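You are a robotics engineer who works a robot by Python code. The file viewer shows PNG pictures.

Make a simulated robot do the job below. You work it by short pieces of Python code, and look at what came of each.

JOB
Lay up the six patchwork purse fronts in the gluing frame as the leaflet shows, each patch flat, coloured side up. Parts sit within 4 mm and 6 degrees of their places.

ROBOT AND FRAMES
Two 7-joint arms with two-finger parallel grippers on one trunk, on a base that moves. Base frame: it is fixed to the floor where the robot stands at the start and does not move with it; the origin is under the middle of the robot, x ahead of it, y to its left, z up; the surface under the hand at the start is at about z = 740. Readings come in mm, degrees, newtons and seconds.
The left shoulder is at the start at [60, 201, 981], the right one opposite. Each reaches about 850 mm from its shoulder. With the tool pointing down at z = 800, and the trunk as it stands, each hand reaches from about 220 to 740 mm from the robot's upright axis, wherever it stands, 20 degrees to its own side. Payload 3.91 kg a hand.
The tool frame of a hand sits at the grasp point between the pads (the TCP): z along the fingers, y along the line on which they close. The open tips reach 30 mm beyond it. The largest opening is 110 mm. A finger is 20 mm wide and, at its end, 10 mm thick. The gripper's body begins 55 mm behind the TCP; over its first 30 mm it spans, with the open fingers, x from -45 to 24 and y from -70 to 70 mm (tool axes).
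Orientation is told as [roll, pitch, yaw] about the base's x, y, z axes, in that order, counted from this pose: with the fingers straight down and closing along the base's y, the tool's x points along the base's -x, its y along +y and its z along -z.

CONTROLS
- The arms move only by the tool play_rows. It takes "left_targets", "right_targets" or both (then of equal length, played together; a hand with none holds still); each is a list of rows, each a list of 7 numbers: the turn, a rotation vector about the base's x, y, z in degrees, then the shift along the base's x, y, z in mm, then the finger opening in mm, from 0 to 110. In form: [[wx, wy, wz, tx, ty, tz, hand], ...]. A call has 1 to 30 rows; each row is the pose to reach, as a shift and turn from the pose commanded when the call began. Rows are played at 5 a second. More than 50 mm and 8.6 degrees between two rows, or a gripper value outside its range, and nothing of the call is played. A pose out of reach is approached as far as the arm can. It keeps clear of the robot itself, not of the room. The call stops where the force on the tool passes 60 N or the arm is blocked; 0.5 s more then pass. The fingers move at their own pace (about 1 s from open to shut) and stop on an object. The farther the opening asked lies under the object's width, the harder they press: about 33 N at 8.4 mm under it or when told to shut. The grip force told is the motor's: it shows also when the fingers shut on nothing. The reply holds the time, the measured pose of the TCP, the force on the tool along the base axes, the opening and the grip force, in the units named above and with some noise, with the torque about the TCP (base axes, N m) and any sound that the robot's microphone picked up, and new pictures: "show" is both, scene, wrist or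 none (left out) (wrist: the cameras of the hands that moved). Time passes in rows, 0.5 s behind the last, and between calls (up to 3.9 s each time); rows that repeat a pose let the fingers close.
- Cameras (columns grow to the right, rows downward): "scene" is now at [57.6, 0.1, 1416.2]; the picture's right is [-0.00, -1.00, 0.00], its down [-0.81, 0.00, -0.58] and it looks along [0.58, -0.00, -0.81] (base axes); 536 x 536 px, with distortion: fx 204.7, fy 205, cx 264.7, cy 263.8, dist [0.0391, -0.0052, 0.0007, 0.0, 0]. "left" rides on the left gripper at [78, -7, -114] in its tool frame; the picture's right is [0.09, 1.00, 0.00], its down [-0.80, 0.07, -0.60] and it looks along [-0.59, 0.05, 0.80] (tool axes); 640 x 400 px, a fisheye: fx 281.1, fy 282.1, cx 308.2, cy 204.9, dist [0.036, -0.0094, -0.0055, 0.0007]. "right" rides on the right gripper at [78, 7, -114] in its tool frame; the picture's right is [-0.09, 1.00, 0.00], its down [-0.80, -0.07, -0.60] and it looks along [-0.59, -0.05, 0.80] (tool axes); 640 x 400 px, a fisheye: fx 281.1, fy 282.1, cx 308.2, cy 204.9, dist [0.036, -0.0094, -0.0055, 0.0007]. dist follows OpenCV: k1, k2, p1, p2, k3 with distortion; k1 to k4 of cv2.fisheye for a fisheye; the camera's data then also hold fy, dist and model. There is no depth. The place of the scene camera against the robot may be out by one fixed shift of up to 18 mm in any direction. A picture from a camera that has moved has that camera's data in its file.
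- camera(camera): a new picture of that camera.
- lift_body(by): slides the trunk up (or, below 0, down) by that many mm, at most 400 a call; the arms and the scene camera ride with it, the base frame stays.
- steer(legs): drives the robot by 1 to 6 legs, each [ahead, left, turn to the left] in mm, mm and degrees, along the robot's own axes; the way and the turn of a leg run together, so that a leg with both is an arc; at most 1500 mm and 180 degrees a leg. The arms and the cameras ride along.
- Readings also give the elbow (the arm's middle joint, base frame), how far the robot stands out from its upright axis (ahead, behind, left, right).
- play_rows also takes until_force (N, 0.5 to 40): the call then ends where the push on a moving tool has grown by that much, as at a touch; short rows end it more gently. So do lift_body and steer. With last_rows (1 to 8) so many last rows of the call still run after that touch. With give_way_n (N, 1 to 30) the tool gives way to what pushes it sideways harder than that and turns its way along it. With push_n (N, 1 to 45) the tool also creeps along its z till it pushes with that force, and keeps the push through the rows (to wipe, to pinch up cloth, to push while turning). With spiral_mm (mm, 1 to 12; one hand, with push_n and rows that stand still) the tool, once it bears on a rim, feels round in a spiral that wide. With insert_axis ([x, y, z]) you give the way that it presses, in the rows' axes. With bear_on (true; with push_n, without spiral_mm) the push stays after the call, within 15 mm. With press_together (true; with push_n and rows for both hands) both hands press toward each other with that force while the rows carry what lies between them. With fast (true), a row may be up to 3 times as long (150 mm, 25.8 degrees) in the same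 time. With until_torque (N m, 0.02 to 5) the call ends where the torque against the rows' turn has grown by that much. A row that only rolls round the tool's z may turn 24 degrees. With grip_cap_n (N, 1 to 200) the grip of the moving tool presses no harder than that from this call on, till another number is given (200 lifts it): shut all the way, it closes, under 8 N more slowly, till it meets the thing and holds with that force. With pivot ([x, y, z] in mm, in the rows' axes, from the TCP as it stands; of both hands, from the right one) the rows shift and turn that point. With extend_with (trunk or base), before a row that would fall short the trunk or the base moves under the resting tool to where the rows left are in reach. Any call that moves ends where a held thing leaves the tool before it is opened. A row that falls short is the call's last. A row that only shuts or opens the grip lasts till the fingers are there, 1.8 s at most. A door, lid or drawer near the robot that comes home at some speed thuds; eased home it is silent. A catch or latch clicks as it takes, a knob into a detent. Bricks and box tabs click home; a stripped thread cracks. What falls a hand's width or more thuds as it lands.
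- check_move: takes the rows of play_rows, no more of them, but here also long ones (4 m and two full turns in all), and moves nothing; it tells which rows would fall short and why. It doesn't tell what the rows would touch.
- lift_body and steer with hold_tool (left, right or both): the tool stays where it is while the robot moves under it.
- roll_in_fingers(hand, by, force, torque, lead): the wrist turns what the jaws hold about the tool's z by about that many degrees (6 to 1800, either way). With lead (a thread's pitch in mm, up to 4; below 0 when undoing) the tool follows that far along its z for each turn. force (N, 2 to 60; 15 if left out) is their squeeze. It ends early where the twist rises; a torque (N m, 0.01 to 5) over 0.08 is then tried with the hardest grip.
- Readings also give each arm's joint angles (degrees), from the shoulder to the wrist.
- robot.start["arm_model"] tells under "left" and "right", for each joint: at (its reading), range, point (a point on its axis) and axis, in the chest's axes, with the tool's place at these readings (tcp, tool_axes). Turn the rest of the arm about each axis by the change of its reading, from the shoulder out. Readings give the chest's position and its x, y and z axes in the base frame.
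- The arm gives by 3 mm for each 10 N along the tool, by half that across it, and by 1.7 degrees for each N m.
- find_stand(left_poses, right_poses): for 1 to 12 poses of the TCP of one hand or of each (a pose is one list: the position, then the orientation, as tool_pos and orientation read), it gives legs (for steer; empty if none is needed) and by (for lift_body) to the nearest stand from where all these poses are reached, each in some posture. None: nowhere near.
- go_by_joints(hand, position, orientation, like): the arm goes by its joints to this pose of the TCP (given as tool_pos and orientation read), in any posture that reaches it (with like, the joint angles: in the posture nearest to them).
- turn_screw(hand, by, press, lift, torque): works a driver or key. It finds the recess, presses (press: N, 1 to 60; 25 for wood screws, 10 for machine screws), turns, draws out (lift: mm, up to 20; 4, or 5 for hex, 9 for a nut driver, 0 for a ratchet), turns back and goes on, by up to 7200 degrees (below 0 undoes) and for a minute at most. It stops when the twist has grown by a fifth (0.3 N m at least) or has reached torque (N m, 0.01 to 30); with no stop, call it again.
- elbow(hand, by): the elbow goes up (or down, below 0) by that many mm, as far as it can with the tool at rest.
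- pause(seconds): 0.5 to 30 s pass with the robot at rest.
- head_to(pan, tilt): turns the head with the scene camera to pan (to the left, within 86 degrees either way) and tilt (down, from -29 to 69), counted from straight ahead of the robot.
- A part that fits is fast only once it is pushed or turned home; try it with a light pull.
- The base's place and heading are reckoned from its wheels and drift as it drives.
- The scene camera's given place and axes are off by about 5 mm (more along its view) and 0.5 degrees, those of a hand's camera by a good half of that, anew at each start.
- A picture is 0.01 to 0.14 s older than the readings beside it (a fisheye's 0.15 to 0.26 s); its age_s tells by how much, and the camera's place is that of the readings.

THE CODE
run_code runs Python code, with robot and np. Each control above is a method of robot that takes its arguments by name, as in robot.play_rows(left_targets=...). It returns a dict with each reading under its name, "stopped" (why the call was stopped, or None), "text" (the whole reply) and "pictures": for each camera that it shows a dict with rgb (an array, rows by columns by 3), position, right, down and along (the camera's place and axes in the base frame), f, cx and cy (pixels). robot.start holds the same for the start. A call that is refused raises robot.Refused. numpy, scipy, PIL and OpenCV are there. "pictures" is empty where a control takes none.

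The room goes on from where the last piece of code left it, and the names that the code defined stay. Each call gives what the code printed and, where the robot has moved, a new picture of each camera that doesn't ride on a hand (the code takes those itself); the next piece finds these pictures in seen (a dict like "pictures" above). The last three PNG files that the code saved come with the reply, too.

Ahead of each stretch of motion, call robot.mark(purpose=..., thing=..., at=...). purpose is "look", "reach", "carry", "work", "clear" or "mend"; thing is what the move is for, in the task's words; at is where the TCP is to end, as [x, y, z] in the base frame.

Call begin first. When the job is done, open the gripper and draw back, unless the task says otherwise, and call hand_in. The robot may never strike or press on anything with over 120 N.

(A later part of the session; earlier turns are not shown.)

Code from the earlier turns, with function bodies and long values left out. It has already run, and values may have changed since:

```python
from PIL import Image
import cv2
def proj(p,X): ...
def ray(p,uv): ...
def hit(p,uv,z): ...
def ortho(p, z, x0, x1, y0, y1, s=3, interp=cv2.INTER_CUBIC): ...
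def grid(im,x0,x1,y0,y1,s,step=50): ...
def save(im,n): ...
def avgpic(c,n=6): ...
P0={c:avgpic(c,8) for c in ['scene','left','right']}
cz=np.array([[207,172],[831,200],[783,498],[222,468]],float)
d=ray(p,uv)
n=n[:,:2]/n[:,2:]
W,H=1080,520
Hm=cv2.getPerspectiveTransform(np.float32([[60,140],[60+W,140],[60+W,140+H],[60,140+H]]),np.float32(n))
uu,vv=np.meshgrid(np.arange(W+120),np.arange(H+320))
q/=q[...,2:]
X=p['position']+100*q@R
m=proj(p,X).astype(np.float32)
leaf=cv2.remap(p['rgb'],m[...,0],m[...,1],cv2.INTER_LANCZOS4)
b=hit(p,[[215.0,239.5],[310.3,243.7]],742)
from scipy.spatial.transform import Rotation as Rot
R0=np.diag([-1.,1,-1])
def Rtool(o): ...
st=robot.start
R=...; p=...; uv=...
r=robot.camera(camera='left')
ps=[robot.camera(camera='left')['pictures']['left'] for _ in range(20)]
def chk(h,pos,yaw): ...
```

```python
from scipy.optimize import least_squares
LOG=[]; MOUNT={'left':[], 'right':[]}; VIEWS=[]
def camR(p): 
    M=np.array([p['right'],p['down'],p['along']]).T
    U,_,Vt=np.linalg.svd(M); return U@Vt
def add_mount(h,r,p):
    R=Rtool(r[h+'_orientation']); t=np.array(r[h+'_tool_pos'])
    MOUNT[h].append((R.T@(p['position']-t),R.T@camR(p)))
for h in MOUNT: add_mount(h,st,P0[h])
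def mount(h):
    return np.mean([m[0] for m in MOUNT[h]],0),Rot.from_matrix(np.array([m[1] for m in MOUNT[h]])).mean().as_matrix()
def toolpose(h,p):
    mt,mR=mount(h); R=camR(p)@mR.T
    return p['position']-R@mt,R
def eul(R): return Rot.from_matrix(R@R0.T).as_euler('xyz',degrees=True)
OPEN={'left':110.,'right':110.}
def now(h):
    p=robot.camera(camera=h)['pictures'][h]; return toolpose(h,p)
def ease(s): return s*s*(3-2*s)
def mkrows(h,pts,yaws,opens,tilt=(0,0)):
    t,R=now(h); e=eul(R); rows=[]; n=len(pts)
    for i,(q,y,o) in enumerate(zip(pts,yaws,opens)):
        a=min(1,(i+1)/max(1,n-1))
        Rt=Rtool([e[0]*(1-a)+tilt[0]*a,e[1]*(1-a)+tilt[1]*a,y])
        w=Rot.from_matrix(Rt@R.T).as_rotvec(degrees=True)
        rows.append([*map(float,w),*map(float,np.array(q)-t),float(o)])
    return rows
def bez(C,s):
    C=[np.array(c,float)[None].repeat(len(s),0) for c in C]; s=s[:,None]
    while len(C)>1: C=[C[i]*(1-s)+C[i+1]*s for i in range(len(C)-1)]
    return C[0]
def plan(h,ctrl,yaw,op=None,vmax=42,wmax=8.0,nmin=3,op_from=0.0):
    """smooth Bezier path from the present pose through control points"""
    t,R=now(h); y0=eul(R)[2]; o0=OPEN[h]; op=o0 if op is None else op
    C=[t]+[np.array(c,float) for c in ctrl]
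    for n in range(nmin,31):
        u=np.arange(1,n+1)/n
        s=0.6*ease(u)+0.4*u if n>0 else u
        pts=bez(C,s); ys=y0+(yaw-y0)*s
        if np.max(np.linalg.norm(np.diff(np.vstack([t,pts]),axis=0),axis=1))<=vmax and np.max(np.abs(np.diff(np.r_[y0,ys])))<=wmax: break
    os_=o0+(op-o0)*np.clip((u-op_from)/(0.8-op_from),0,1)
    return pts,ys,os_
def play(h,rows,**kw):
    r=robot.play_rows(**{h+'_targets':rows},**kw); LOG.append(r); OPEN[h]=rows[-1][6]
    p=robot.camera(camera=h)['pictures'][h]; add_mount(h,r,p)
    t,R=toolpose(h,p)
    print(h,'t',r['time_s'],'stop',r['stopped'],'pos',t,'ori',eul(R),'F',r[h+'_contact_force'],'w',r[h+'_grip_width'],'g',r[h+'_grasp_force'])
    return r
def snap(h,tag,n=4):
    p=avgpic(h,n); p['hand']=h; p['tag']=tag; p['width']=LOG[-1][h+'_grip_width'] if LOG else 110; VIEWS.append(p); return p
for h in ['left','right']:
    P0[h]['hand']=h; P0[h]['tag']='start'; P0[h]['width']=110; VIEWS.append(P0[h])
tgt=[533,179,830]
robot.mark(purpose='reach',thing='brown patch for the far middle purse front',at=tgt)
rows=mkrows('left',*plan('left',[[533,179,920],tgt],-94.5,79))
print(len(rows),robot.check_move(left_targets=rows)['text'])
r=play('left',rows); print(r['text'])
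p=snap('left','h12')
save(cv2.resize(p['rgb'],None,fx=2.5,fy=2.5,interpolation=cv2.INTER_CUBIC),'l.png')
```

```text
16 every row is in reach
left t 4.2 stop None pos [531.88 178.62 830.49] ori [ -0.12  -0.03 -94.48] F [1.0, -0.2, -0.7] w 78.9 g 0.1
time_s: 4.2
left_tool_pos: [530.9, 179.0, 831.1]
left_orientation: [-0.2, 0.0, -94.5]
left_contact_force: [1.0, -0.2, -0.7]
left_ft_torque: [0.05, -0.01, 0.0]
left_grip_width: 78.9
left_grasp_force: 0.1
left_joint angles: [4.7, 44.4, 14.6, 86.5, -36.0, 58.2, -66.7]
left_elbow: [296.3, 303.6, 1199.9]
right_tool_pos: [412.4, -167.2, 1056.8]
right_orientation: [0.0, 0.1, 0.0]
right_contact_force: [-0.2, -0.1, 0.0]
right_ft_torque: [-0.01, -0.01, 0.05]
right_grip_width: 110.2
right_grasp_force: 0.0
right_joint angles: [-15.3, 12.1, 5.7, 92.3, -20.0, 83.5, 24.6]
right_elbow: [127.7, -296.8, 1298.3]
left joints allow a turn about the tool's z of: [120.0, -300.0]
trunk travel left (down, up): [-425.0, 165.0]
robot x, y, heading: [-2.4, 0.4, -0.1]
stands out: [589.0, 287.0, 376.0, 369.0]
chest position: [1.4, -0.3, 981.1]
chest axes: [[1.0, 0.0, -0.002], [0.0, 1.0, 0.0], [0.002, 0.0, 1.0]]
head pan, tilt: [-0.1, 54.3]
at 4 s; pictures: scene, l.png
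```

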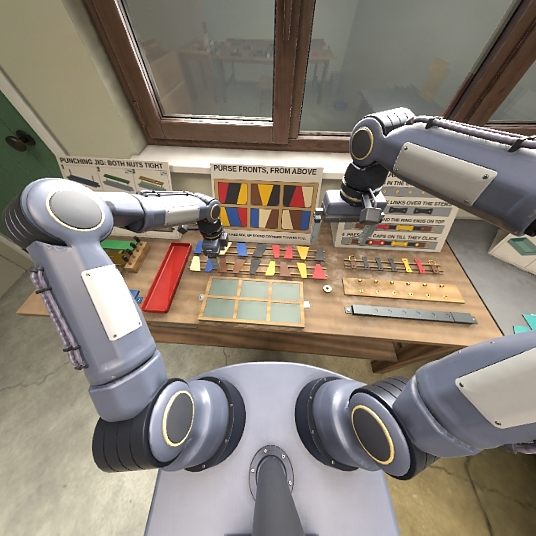

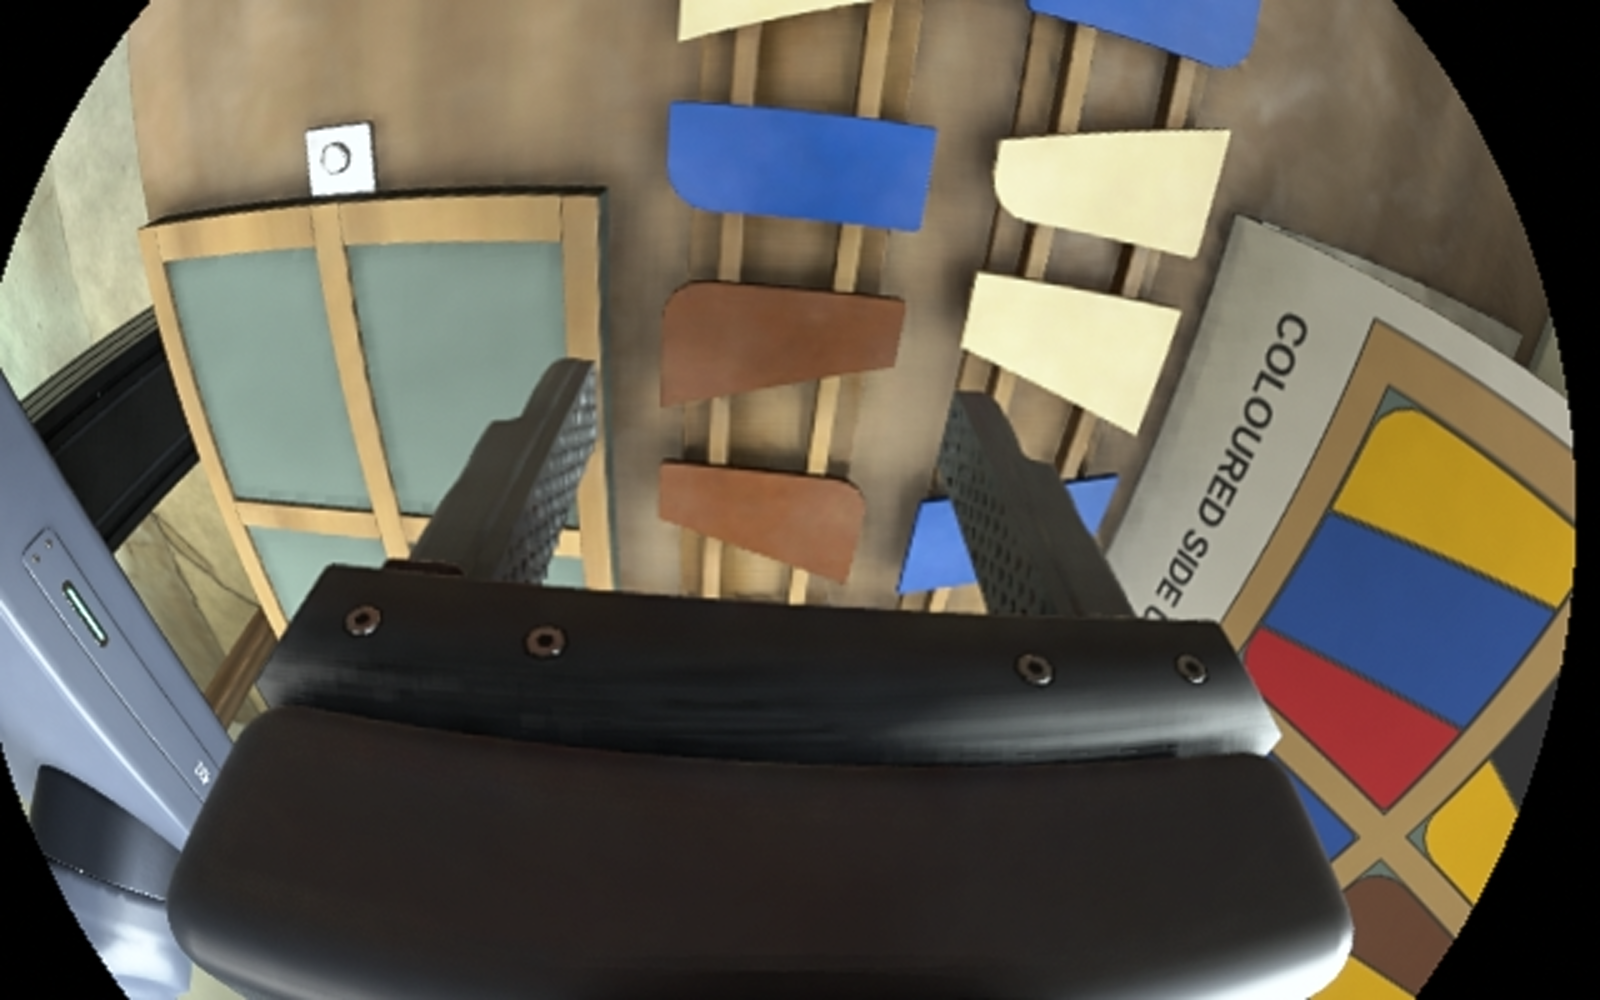

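```python
for m in MOUNT['left']: print(m[0],Rot.from_matrix(m[1]@MOUNT['left'][0][1].T).as_rotvec(degrees=True))
print(r['pictures'].keys(), p['position'], P0['left']['position'])
print({k:(v['position']) for k,v in st['pictures'].items()}, seen['scene']['position'])
pr=robot.camera(camera='right')['pictures']['right']; print(pr['position'],P0['right']['position'])
save(cv2.resize(p['rgb'][30:250,230:400],None,fx=6,fy=6,interpolation=cv2.INTER_CUBIC),'l.png')
save(cv2.resize(p['rgb'][40:250,40:260],None,fx=6,fy=6,interpolation=cv2.INTER_CUBIC),'l2.png')
B=(300,690,60,300)
save(np.hstack([grid(ortho(q,751,*B,s=3),*B,3) for q in (p,P0['left'])]),'o.png')
```

```text
[  77.89   -7.84 -114.08] [0. 0. 0.]
[  77.38   -6.18 -112.78] [-0.15 -0.05 -0.04]
dict_keys([]) [531.2 256.6 943.9] [ 376.1  237.4 1143.4]
{'scene': array([  57.6,    0.1, 1416.2]), 'right': array([ 333.8, -161.8, 1170.4]), 'left': array([ 376.1,  237.4, 1143.4])} [  58.1   -0.  1416.2]
[ 333.9 -161.7 1170.4] [ 333.8 -161.8 1170.4]
at 4 s; pictures: l.png, l2.png, o.png
```

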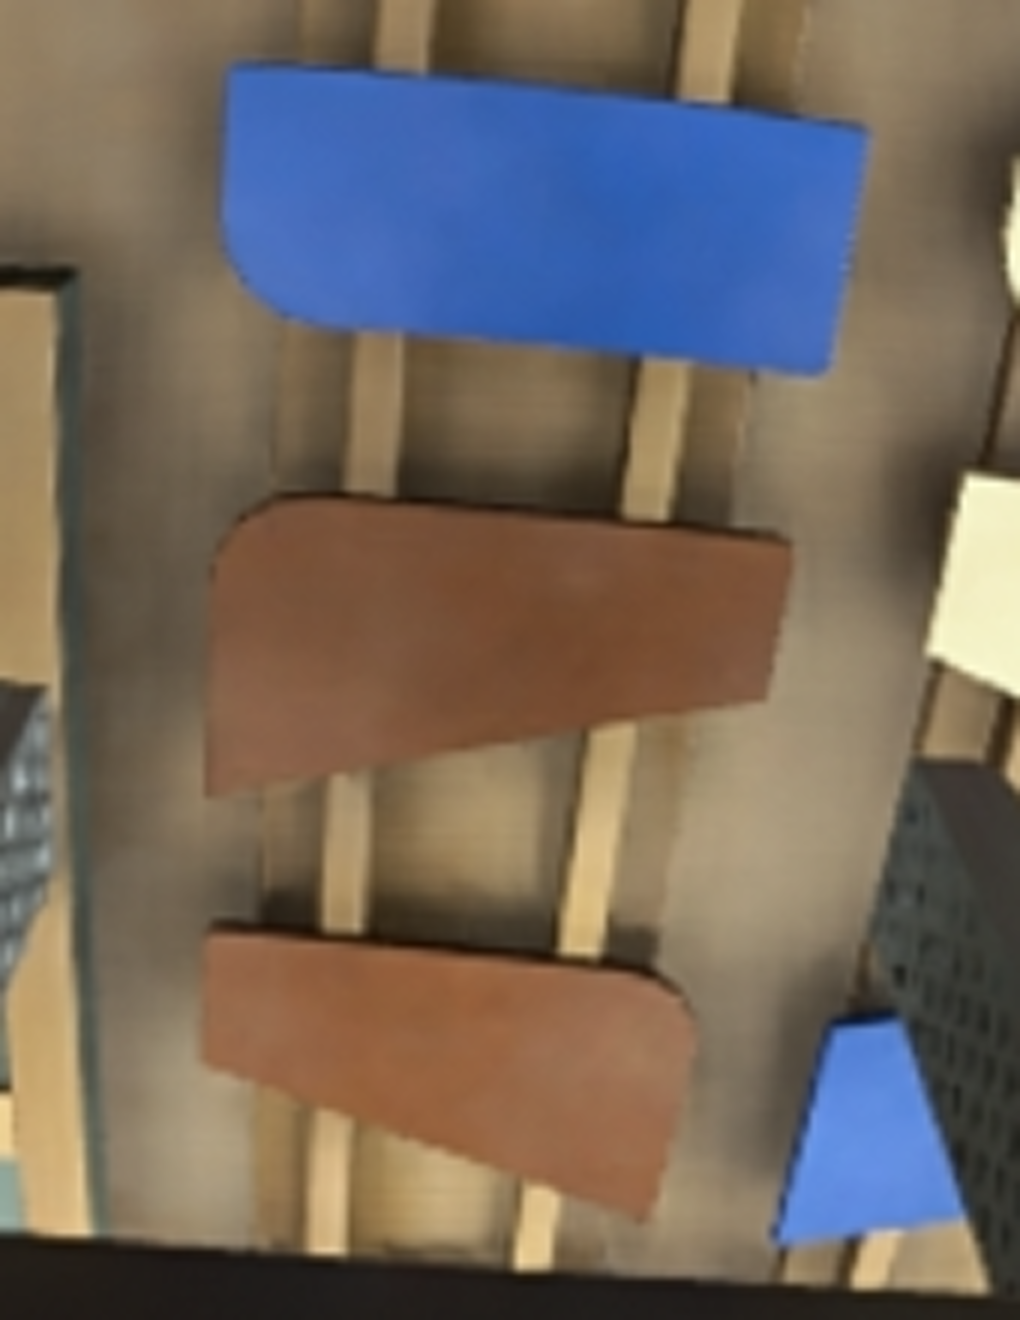

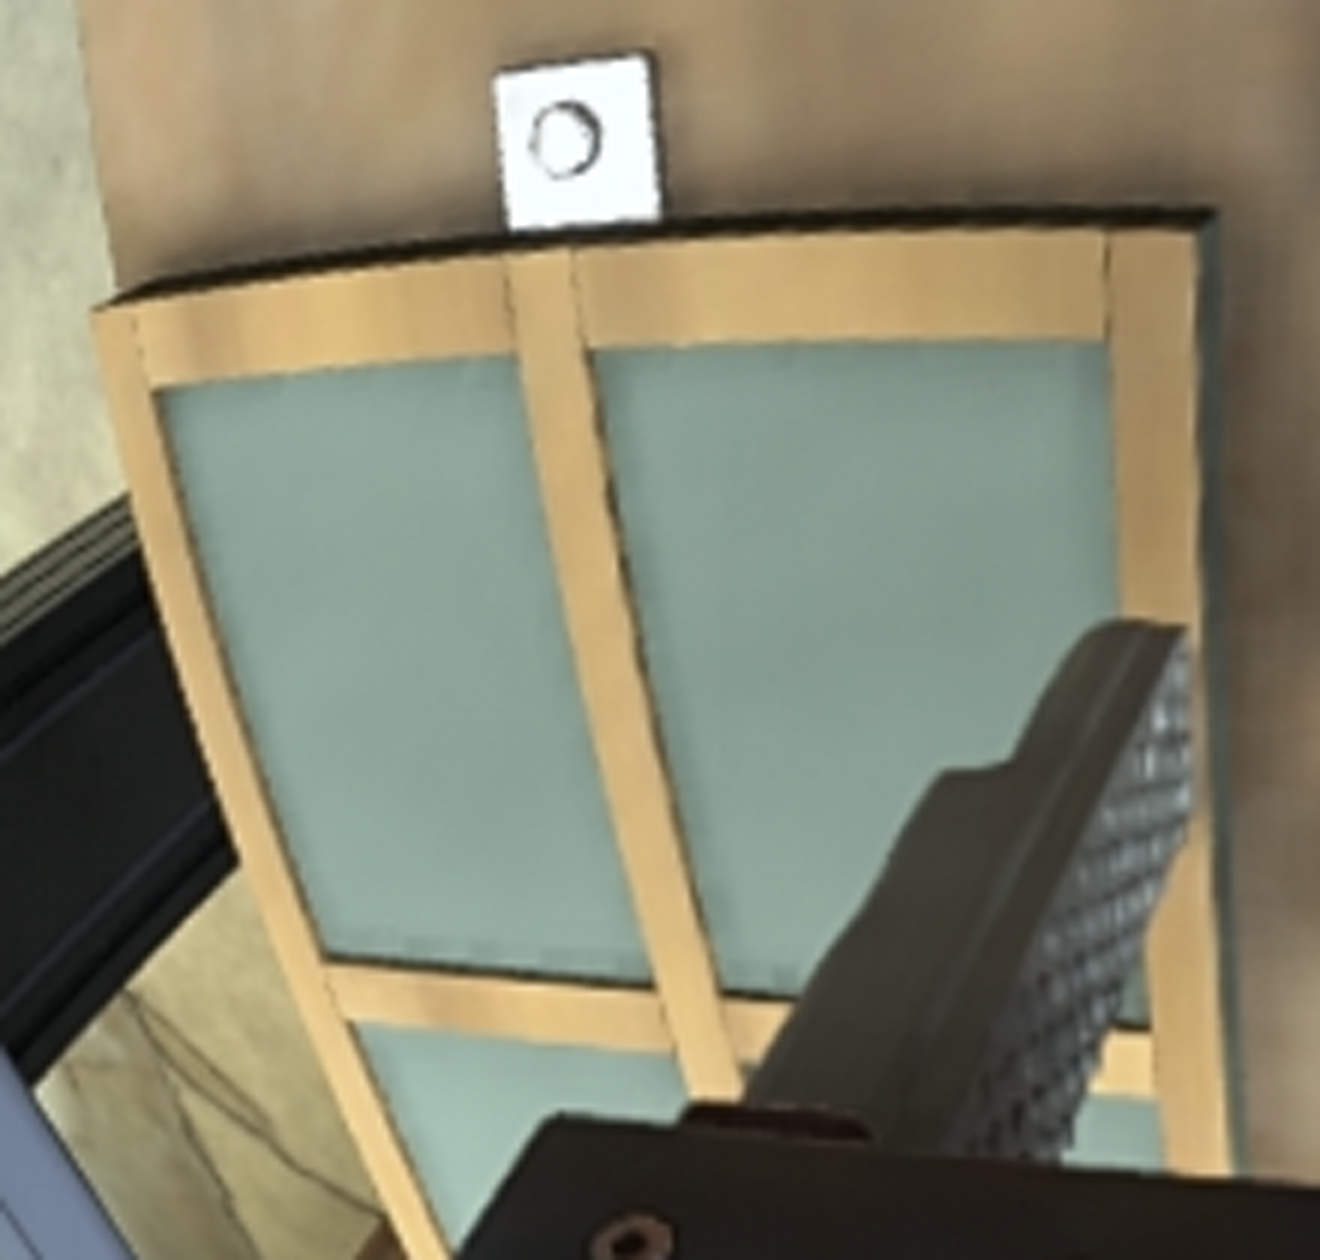

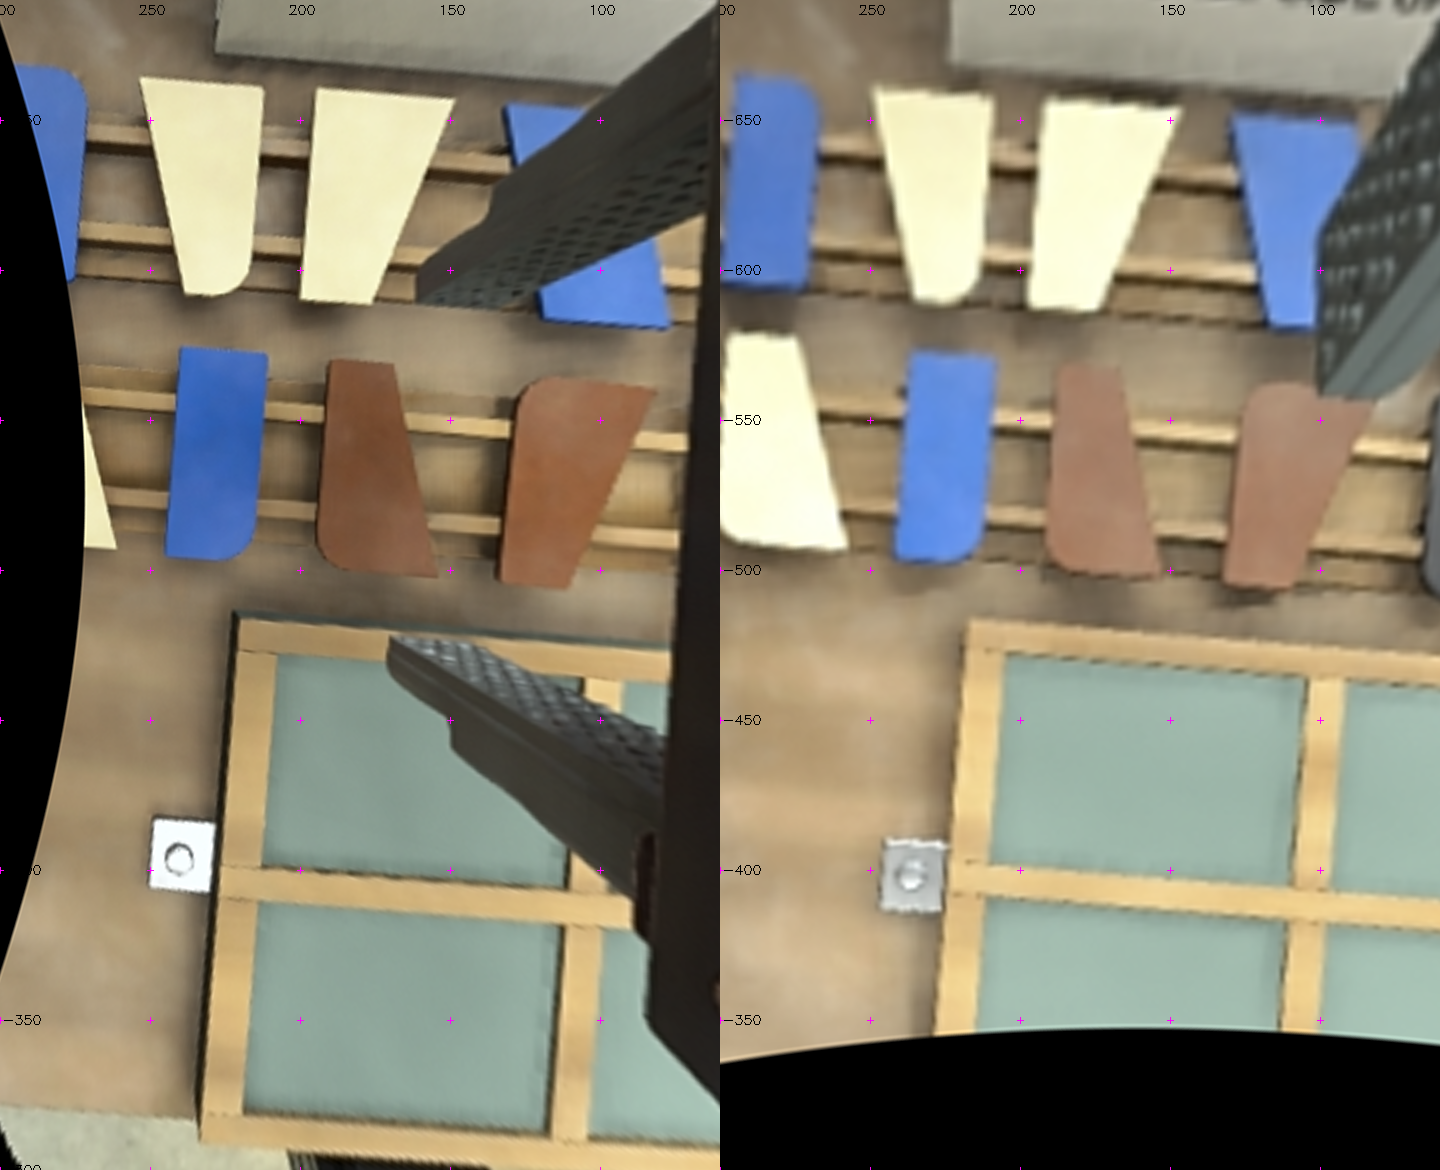

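```python
from scipy.ndimage import map_coordinates
PC={1:[(10,26),(80,30),(68,200),(-2,196)],2:[(123,37),(220,43),(208,213),(157,210)],3:[(260,46),(372,53),(305,218),(247,214)],
4:[(414,57),(516,63),(546,236),(445,231)],5:[(640,74),(740,80),(687,247),(587,241)],6:[(783,87),(875,93),(860,260),(814,257)],
7:[(954,99),(1003,102),(992,271),(901,266)],8:[(1043,108),(1180,116),(1118,282),(1075,280)],9:[(1265,126),(1320,129),(1303,296),(1207,290)],
10:[(6,234),(60,237),(101,411),(-6,404)],11:[(151,250),(221,254),(210,423),(139,419)],12:[(272,259),(322,262),(357,433),(260,427)],
13:[(423,275),(531,282),(462,443),(407,439)],14:[(580,286),(678,292),(620,455),(566,452)],15:[(776,298),(820,301),(804,469),(715,464)],
16:[(869,307),(922,310),(966,481),(854,474)],17:[(1028,319),(1118,324),(1105,493),(1060,491)],18:[(1212,334),(1255,336),(1291,508),(1150,499)]}
ROUND={1:1,2:2,6:2,7:1,9:2,10:3,11:2,12:3,13:0,14:3,15:2,17:1}  # corner idx TL,TR,BR,BL
def rot2(a): a=np.radians(a); return np.array([[np.cos(a),-np.sin(a)],[np.sin(a),np.cos(a)]])
M={}  # model parameters
for k,c in PC.items():
    c=np.array(c,float); X=np.c_[680-c[:,1]/2.4,300-c[:,0]/2.4,np.full(4,745.)]
    X=hit(P0['left'],proj(P0['left'],X),751)[:,:2]; ce=X.mean(0); l=(X-ce)@rot2(-4.2)
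    M[f'p{k}']=np.array([ce[0],ce[1],-4.2]); M[f's{k}']=np.array([l[0,1]-l[1,1],l[3,1]-l[2,1],(l[0,1]+l[1,1]-l[2,1]-l[3,1])/2])
M['L']=np.array([69.5]); M['zp']=np.array([751.])
M['fr']=np.array([385.,46.5,-4.3]); M['zf']=np.array([751.]); M['fd']=np.array([71.,102.,81.,114.,172.,354.]) # pocket len,width,pitch x,y, outer x,y
M['cleft']=np.zeros(6); M['cright']=np.zeros(6); M['cscene']=np.zeros(6)
def shape(k,M=M):
    wt,wb,sk=M[f's{k}']; L=M['L'][0]
    return np.array([[L/2,sk/2+wt/2],[L/2,sk/2-wt/2],[-L/2,-sk/2-wb/2],[-L/2,-sk/2+wb/2]])
def poly(k,pose,M=M): return shape(k,M)@rot2(pose[2]).T+pose[:2]
POCK={'A':(.5,1),'B':(.5,0),'C':(.5,-1),'D':(-.5,1),'E':(-.5,0),'F':(-.5,-1)}
def fr2w(l,M=M): return np.asarray(l)@rot2(M['fr'][2]).T+M['fr'][:2]
def w2fr(w,M=M): return (np.asarray(w)-M['fr'][:2])@rot2(M['fr'][2])
def pocket(n,M=M):
    a,b,px,py,ox,oy=M['fd']; i,j=POCK[n]
    return fr2w(np.array([[a,b],[a,-b],[-a,-b],[-a,b]])/2+[i*px,j*py],M)
def outer(M=M):
    a,b=M['fd'][4:]; return fr2w(np.array([[a,b],[a,-b],[-a,-b],[-a,b]])/2,M)
def cam(v,M=M,own=True):
    c=M['c'+v['hand']]; R=v['R0'] if 'R0' in v else v.setdefault('R0',camR(v))
    q=dict(v); pos=v['position']+R@c[:3]; R=R@Rot.from_rotvec(c[3:],degrees=True).as_matrix()
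    e=M.get('v'+v['hand']+v['tag']) if own else None
    if e is not None: pos=pos+e[:3]; R=Rot.from_rotvec(e[3:],degrees=True).as_matrix()@R
    q['position']=pos; q['right'],q['down'],q['along']=R.T
    return q
def findedge(v,q,X,Nin,win=2.5,col=None,minc=18,ins=2.2):
    """X: points on the edge, Nin: 3D direction into the face. Gives pixel points of the edge."""
    uv=proj(q,X); T=np.cross(Nin,[0,0,1.]) if v.get('_T') is None else v['_T']
    tt=proj(q,X+0.2*T)-uv; tt/=np.linalg.norm(tt,axis=1,keepdims=True); nn=np.c_[-tt[:,1],tt[:,0]]
    di=(proj(q,X+0.2*Nin)-uv)/0.2; sc=(di*nn).sum(1); nn*=-np.sign(sc)[:,None]; sc=np.abs(sc)   # nn points outward
    s=np.arange(-win-ins,win+1.51,0.2); img=v['rgb'].astype(np.float32); H,W=img.shape[:2]
    pr=0
    for o in(-0.8,0,0.8):
        G=uv[:,None]+s[None,:,None]*nn[:,None]+o*tt[:,None]
        pr=pr+np.stack([map_coordinates(img[...,c],[G[...,1],G[...,0]],order=1,mode='nearest') for c in range(3)],-1)/3
    out=[];ok=[]
    for i in range(len(X)):
        P_=pr[i]; c0=P_[:5].mean(0); good=(4<uv[i,0]<W-5)and(3<uv[i,1]<H-4)
        if col is not None and not col(c0): good=False
        d=np.linalg.norm(P_-c0,axis=1); g=np.gradient(d)
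        if d.max()<minc: good=False
        j0=int(np.argmax(d>max(0.35*d.max(),minc*0.6)))
        lo=max(j0-8,0); hi=min(j0+8,len(s)-1); co=P_[lo+int(np.argmax(d[lo:hi+1]))]; ci=P_[max(j0-11,0):max(j0-7,1)].mean(0)
        a=(P_-ci)@(co-ci)/max(((co-ci)**2).sum(),1e-6)
        js=[j for j in range(lo,hi) if a[j]<0.5<=a[j+1]]
        if not js: good=False; e=0
        else: j=js[0]; e=s[j]+0.2*(0.5-a[j])/(a[j+1]-a[j])
        if abs(e)>win: good=False
        out.append(uv[i]+e*nn[i]); ok.append(good)
    return np.array(out),np.array(ok),sc
MNT={h:(np.array(t),camR(dict(zip(['right','down','along'],[Rtool(st[h+'_orientation']).T@P0[h][k] for k in['right','down','along']])))) for h,t in[('left',[77.7,-7,-113.6]),('right',[78.,7,-113.6])]}
def gripmask(v):
    """rough silhouette of the hand in its own camera"""
    m=np.zeros(v['rgb'].shape[:2],np.uint8)
    if v['hand']=='scene': return m
    mt,mR=MNT[v['hand']]; R=camR(v)@mR.T; t=v['position']-R@mt; q=cam(v,own=False); w=v['width']/2
    mg=v.get('mg',2.0)
    for sy in(-1,1):
        for (z0,z1,th) in[(-40,8,19),(0,30,10)]:
            pts=[t+R@np.array([x,sy*y,z]) for x in(-10-mg,10+mg) for y in(w-mg,w+th+mg) for z in np.linspace(z0,z1+mg,4)]
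            cv2.fillConvexPoly(m,cv2.convexHull(np.round(proj(q,np.array(pts))).astype(np.int32)),1)
    top=[(60,235),(105,205),(130,218),(300,230),(500,242),(530,290),(560,400),(60,400)] if v['hand']=='left' else [(80,300),(105,250),(128,238),(300,235),(480,222),(510,270),(540,400),(80,400)]
    cv2.fillPoly(m,[np.array(top,np.int32)],1)
    yy,xx=np.mgrid[:400,:640]; m[np.hypot(xx-v['cx'],yy-v['cy'])>305]=1
    return m
def edge_samples(v,q,P2,z,i,sgn,trim=(3,3),step=3.,**kw):
    A,B=P2[i],P2[(i+1)%4]; l=np.linalg.norm(B-A); d=(B-A)/l
    if l-trim[0]-trim[1]<1: return None
    s=np.linspace(trim[0],l-trim[1],max(2,int((l-trim[0]-trim[1])/step)+1))
    X=np.c_[A+s[:,None]*d,np.full(len(s),z)]; n=np.array([d[1],-d[0],0])*sgn   # polygons run clockwise from above
    uv,ok,sc=findedge(v,q,X,np.tile(n,(len(s),1)),**kw)
    m=v['mask']; iu=np.clip(np.round(uv).astype(int),0,[m.shape[1]-1,m.shape[0]-1]); ok&=m[iu[:,1],iu[:,0]]==0
    if ok.sum()<2: return None
    return uv[ok],sc[ok]
def draw(v,M=M,z=3,box=None,obs=None,extra=[]):
    q=cam(v,M); im=cv2.resize(v['rgb'],None,fx=z,fy=z,interpolation=cv2.INTER_CUBIC)
    def pl(P2,zz,c):
        X=np.vstack([np.linspace(P2[i],P2[(i+1)%len(P2)],12) for i in range(len(P2))]); X=np.c_[X,np.full(len(X),zz)]
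        if ((X-q['position'])@q['along']).min()<5: return
        cv2.polylines(im,[np.round(((proj(q,X)+.5)*z-.5)*16).astype(np.int32)],True,c,1,cv2.LINE_AA,4)
    for k in v.get('rack',[]): pl(poly(k,M[f'p{k}'],M),M['zp'][0],(0,255,0))
    for n in POCK: pl(pocket(n,M),M['zf'][0],(255,0,255))
    pl(outer(M),M['zf'][0],(255,0,255))
    for P2,zz in extra: pl(P2,zz,(0,255,255))
    for o in (obs or []):
        if o['v'] is v:
            for u in o['uv']: cv2.circle(im,tuple(np.round((u+.5)*z-.5).astype(int).tolist()),1,(255,0,0),-1)
    if box: im=im[box[1]*z:box[3]*z,box[0]*z:box[2]*z]
    return im
RACK=set(range(1,19))
for v in VIEWS: v['rack']=set(RACK); v['mg']=6; v['mask']=gripmask(v)
v=VIEWS[2]
save(cv2.resize(v['rgb'][130:250,180:460],None,fx=6,fy=6,interpolation=cv2.INTER_CUBIC),'f.png')
save(draw(VIEWS[2],z=2),'a.png'); save(draw(VIEWS[1],z=3,box=(240,0,640,230)),'b.png')
```

```text
at 4 s; pictures: f.png, a.png, b.png
```

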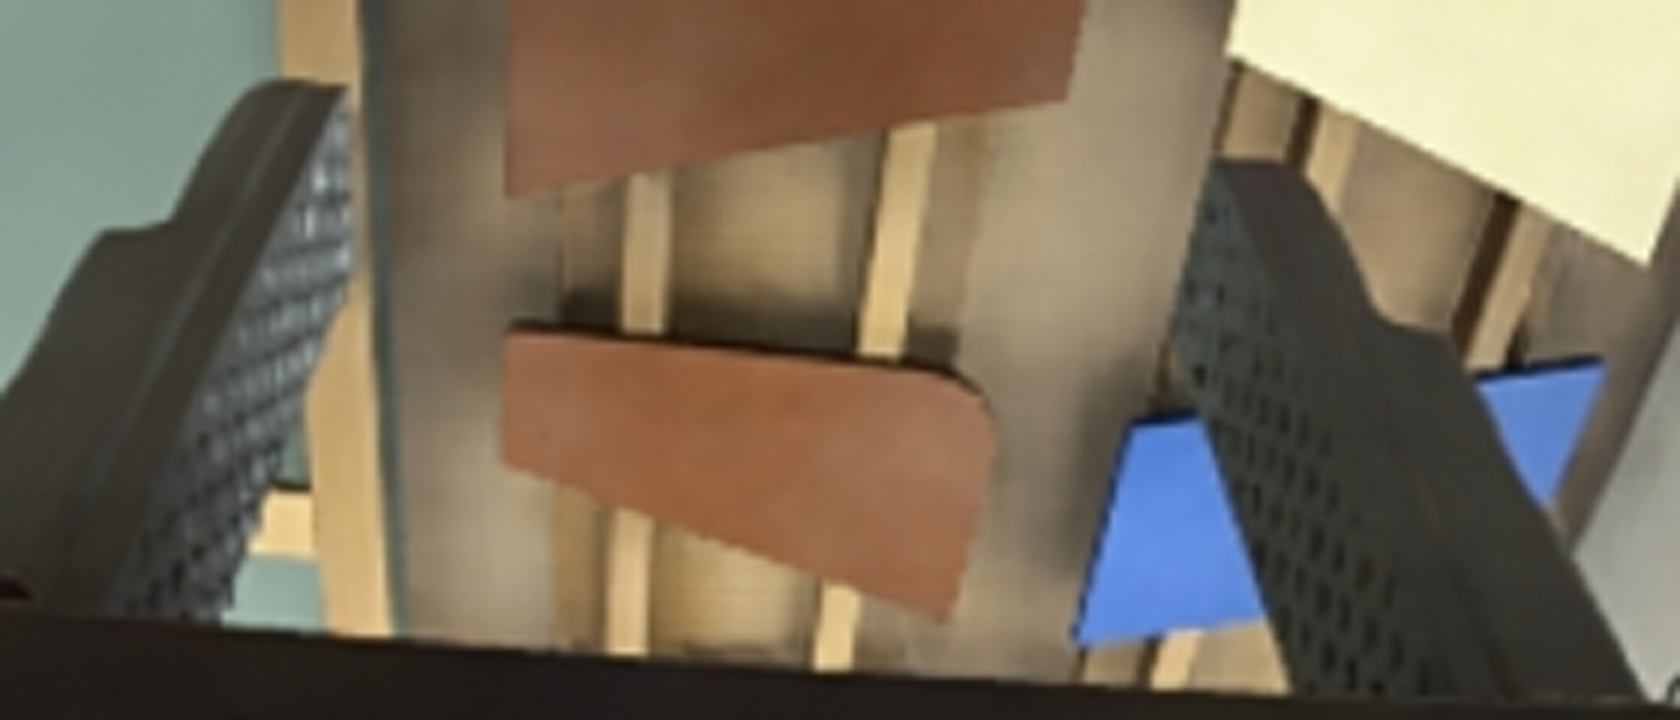

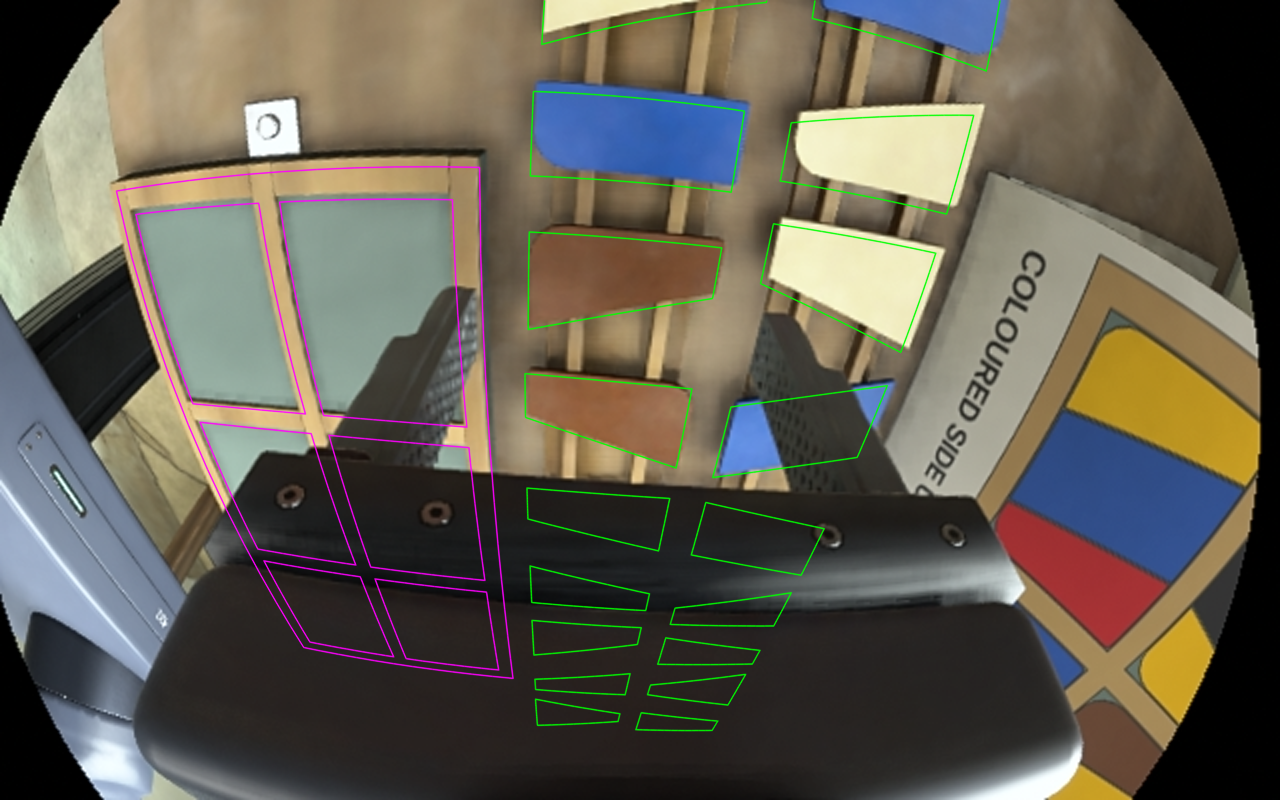

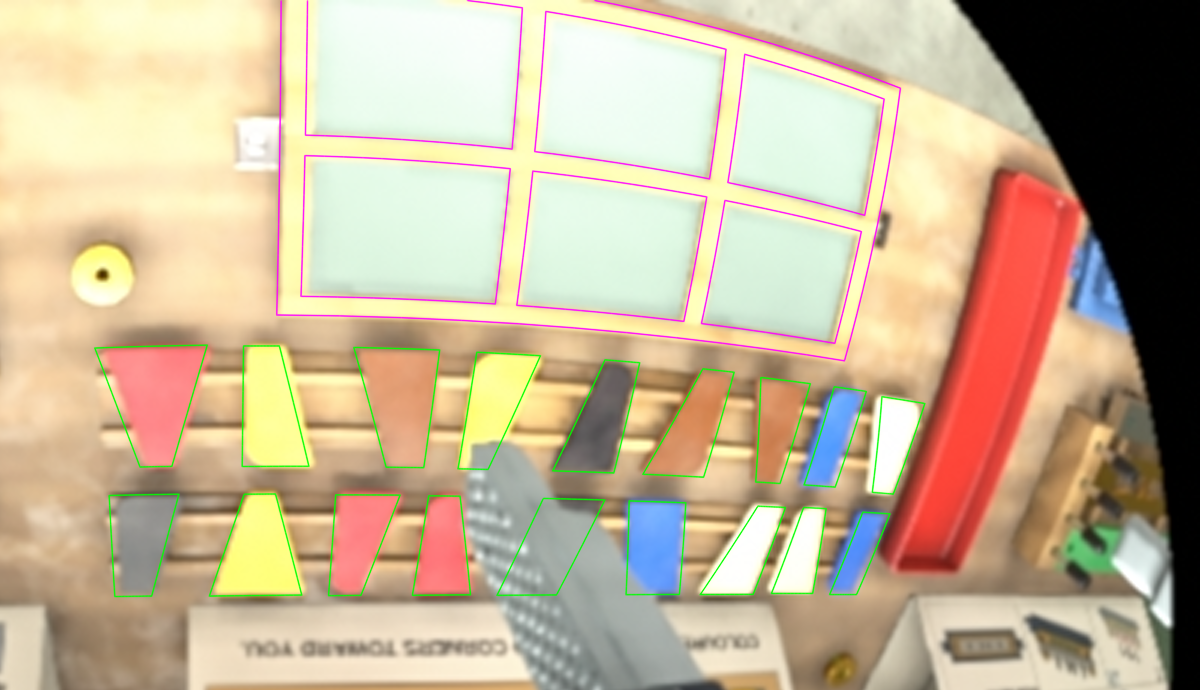

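```python
for h in ['left','right']: M['f'+h]=np.zeros(6)  # finger offset xyz, yaw, half width extra, gap extra
def handframe(v):
    mt,mR=MNT[v['hand']]; R=(v['R0'] if 'R0' in v else camR(v))@mR.T; return v['position']-R@mt,R
def finger_lines(v,M=M):
    f=M['f'+v['hand']]; t,R=handframe(v); R=R@Rot.from_euler('z',f[3],degrees=True).as_matrix(); t=t+R@f[:3]
    hw=10+f[4]; w=v['width']/2+f[5]; L=[]
    for sy in(-1,1):
        L.append((t+R@[-hw,sy*w,26],t+R@[-hw,sy*w,-8],R@[1.,0,0]))
        L.append((t+R@[-hw+3,sy*w,30],t+R@[hw-3,sy*w,30],R@[0,0,-1.]))
        L.append((t+R@[hw,sy*(w+1.5),30],t+R@[hw,sy*(w+5),30],R@[0,0,-1.]))
    return L
wood=lambda c: c[0]>c[2]+22 and c[0]>=c[1]-4
def measure(v,win=2.5,fing=True):
    q=cam(v); O=[]; v['mask']=gripmask(v)
    for k in v['rack']:
        P2=poly(k,M[f'p{k}']); ce=proj(q,np.r_[P2.mean(0),M['zp']])
        if np.linalg.norm(ce-[q['cx'],q['cy']])>(330 if v['hand']!='scene' else 400): continue
        for i in range(4):
            rc=ROUND.get(k); trim=(12 if rc==i else 3,12 if rc==(i+1)%4 else 3)
            e=edge_samples(v,q,P2,M['zp'][0],i,1,trim=trim,win=win)
            if e: O.append(dict(v=v,kind='p',k=k,i=i,uv=e[0],sc=e[1]))
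    for n in POCK:
        for i in range(4):
            if (n,i) in v.get('skip',()): continue
            e=edge_samples(v,q,pocket(n),M['zf'][0],i,-1,trim=(4,4),step=5,win=win,col=wood)
            if e: O.append(dict(v=v,kind='f',k=n,i=i,uv=e[0],sc=e[1]))
    for i in range(4):
        e=edge_samples(v,q,outer(),M['zf'][0],i,1,trim=(4,4),step=7,win=win,col=wood,minc=40)
        if e: O.append(dict(v=v,kind='o',k=0,i=i,uv=e[0],sc=e[1]))
    if fing and v['hand']!='scene':
        q=cam(v,own=False)
        for i,(A,B,N) in enumerate(finger_lines(v)):
            n=[10,8,3][i%3]; X=np.linspace(A,B,n); v['_T']=np.tile((B-A)/np.linalg.norm(B-A),(n,1))
            uv,ok,sc=findedge(v,q,X,np.tile(N,(n,1)),win=win,minc=45); v['_T']=None
            if ok.sum()>=2: O.append(dict(v=v,kind='g',k=0,i=i,uv=uv[ok],sc=sc[ok]))
    for o in O: 
        o['d']=ray(v,o['uv'])@np.array([v['right'],v['down'],v['along']]).T   # rays in camera axes
    return O
def resid(O,M):
    out=[]; qs={}; fl={}
    for o in O:
        v=o['v']; own=o['kind']!='g'; key=(id(v),own)
        if key not in qs:
            q=cam(v,M,own); qs[key]=(q['position'],np.array([q['right'],q['down'],q['along']]))
        c,Rq=qs[key]; d=o['d']@Rq
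        if o['kind']=='g':
            if id(v) not in fl: fl[id(v)]=finger_lines(v,M)
            A,B,N=fl[id(v)][o['i']]; n=np.cross(A-c,B-c); n/=np.linalg.norm(n); n*=-np.sign(n@N)
            out.append(d@n*v['f']); continue
        if o['kind']=='p': P2=poly(o['k'],M[f"p{o['k']}"],M); z=M['zp'][0]
        elif o['kind']=='f': P2=pocket(o['k'],M); z=M['zf'][0]
        else: P2=outer(M); z=M['zf'][0]
        A,B=P2[o['i']],P2[(o['i']+1)%4]; t=(B-A)/np.hypot(*(B-A)); n=np.array([-t[1],t[0]])*(-1 if o['kind']=='f' else 1)
        X=c[:2]+d[:,:2]*((z-c[2])/d[:,2])[:,None]
        out.append((X-A)@n*o['sc']-M.get('b'+v['hand'],[0,0])[0 if o['kind']=='p' else 1])
    return out
PRI={}
for h in ['left','right']:
    PRI['c'+h]=(np.zeros(6),np.array([3,3,3,.4,.4,.4])); PRI['f'+h]=(np.zeros(6),np.array([.5,.5,.5,.15,1,.7])); M['b'+h]=np.zeros(2); PRI['b'+h]=(np.zeros(2),np.array([.3,.3]))
def fit(O,keys,sig=0.6,pr=True):
    for k in keys:
        if k not in PRI and k[0]=='v': PRI[k]=(np.zeros(6),np.array([.4,.4,.4,.05,.05,.05]))
    x0=np.concatenate([M[k] for k in keys]); ix=np.cumsum([0]+[len(M[k]) for k in keys])
    def un(x):
        m=dict(M); m.update({k:x[ix[j]:ix[j+1]] for j,k in enumerate(keys)}); return m
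    W=[np.ones(len(o['uv']))*o.get('w',1)/sig/np.sqrt(max(1,len(o['uv'])/5)) for o in O]
    def dep(o,k):
        v=o['v']
        if k[0]=='v': return k=='v'+v['hand']+v['tag']
        if k[0] in'ps' and k[1:].isdigit(): return o['kind']=='p' and o['k']==int(k[1:])
        if k[1:] in('left','right'): return v['hand']==k[1:] and (k[0]!='f' or o['kind']=='g')
        return True
    off=np.cumsum([0]+[len(w) for w in W]); x=x0.copy()
    pm=np.concatenate([PRI[k][0] if k in PRI else M[k] for k in keys]); ps=np.concatenate([PRI[k][1] if k in PRI else np.full(len(M[k]),10.) for k in keys])
    for it in range(4):
        r=np.concatenate(resid(O,un(x))); 
        if it in(0,2):
            J=np.zeros((len(r),len(x)))
            for j,k in enumerate(keys):
                ids=[a for a,o in enumerate(O) if dep(o,k)]
                if not ids: continue
                rr=np.concatenate([np.arange(off[a],off[a+1]) for a in ids]); Os=[O[a] for a in ids]
                for c in range(ix[j],ix[j+1]):
                    y=x.copy(); y[c]+=1e-3; J[rr,c]=(np.concatenate(resid(Os,un(y)))-r[rr])/1e-3
        dx=np.zeros(len(x))
        for _ in range(6):
            rl=r+J@dx; w=np.concatenate(W)/np.sqrt(1+(rl/0.5)**2) if (it or _) else np.concatenate(W)
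            A=J*w[:,None]; Hs=A.T@A+np.diag(1/ps**2); dx=-np.linalg.solve(Hs,A.T@(r*w)+(x-pm)/ps**2)
        x=x+dx
    M.update(un(x)); sd=np.sqrt(np.diag(np.linalg.inv(Hs))); SD={k:sd[ix[j]:ix[j+1]] for j,k in enumerate(keys)}
    r=np.concatenate(resid(O,M))
    if pr: print('n',len(r),'median |r| px',np.median(np.abs(r)).round(3))
    return SD
def show(SD,keys):
    for k in keys: print(k,M[k],'+-',SD[k])
# finger corners read by hand, as a start
def seed(h,pts):
    def f(c):
        m=dict(M); m['c'+h]=c; r=[c/[3,3,3,.4,.4,.4]]
        for v,loc,uv in pts:
            t,R=handframe(v); r.append(proj(cam(v,m),t+R@np.array(loc,float))-np.array(uv))
        return np.concatenate(r)
    s=least_squares(f,np.zeros(6)); M['c'+h]=s.x; print(s.x,s.fun[6:])
a=lambda x,y,ox,oy:(x/6+ox-.5,y/6+oy-.5)
seed('left',[(VIEWS[0],(10,-55,30),a(487,78,130,130)),(VIEWS[0],(-10,-55,30),a(503,265,130,130)),(VIEWS[0],(10,55,30),a(762-620,176,2300/6,130)),(VIEWS[0],(-10,55,30),a(712-620,345,2300/6,130)),
 (VIEWS[2],(10,-39.45,30),a(348,86,180,130)),(VIEWS[2],(-10,-39.45,30),a(353,275,180,130)),(VIEWS[2],(10,39.45,30),a(1212,160,180,130)),(VIEWS[2],(-10,39.45,30),a(1170,345,180,130))])
seed('right',[(VIEWS[1],(10,-55,30),a(468,197,130,130)),(VIEWS[1],(-10,-55,30),a(517,365,130,130)),(VIEWS[1],(10,55,30),a(703-620,106,2300/6,130)),(VIEWS[1],(-10,55,30),a(688-620,285,2300/6,130))])
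base=['L','zp','fr','zf','fd','cleft','cright','fleft','fright','bleft','bright']
pk=[f'{c}{k}' for k in range(1,19) for c in 'ps']
for v in VIEWS: v['mg']=3
for win in (5,4,2.5,2):
    O=sum([measure(v,win) for v in VIEWS],[])
    SD=fit(O,base+(pk if win<5 else []))
show(SD,base)
save(draw(VIEWS[2],z=3,obs=O,box=(40,0,520,260)),'a.png'); save(draw(VIEWS[1],z=4,box=(170,0,570,230),obs=O),'b.png'); save(draw(VIEWS[0],z=4,box=(40,0,450,250),obs=O),'c.png')
```

```text
[-0.15 -0.68  6.63 -0.01 -0.   -0.01] [-0.16  0.03  0.13  0.18  0.36 -0.01 -0.15  1.21  0.29 -0.03  0.79  0.13 -0.37 -0.42 -0.91 -1.06]
[ 2.92 -1.49  0.64  0.07  0.18 -0.02] [-0.05 -0.08  0.3   0.09  0.02 -0.19 -0.05  0.1 ]
n 2630 median |r| px 0.366
n 2804 median |r| px 0.163
n 3092 median |r| px 0.155
n 3106 median |r| px 0.153
L [68.02] +- [0.27]
zp [753.55] +- [0.87]
fr [387.5   50.43  -4.47] +- [0.28 0.29 0.11]
zf [753.99] +- [0.79]
fd [ 69.85  99.91  80.05 111.95 170.43 350.2 ] +- [0.38 0.41 0.21 0.15 0.52 0.57]
cleft [ 0.08  0.24  4.41 -0.1   0.05 -0.02] +- [0.38 0.53 0.75 0.07 0.09 0.08]
cright [ 3.29 -0.6  -0.86 -0.34  0.19 -0.06] +- [0.58 0.64 0.99 0.1  0.11 0.09]
fleft [-0.11  0.37  0.04 -0.09 -0.32  0.71] +- [0.39 0.22 0.48 0.11 0.14 0.25]
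fright [-0.03  0.27 -0.13  0.06 -1.62  0.76] +- [0.46 0.42 0.48 0.12 0.27 0.38]
bleft [-0.04 -0.2 ] +- [0.08 0.13]
bright [0.25 0.05] +- [0.07 0.11]
at 4 s; pictures: a.png, b.png, c.png
```

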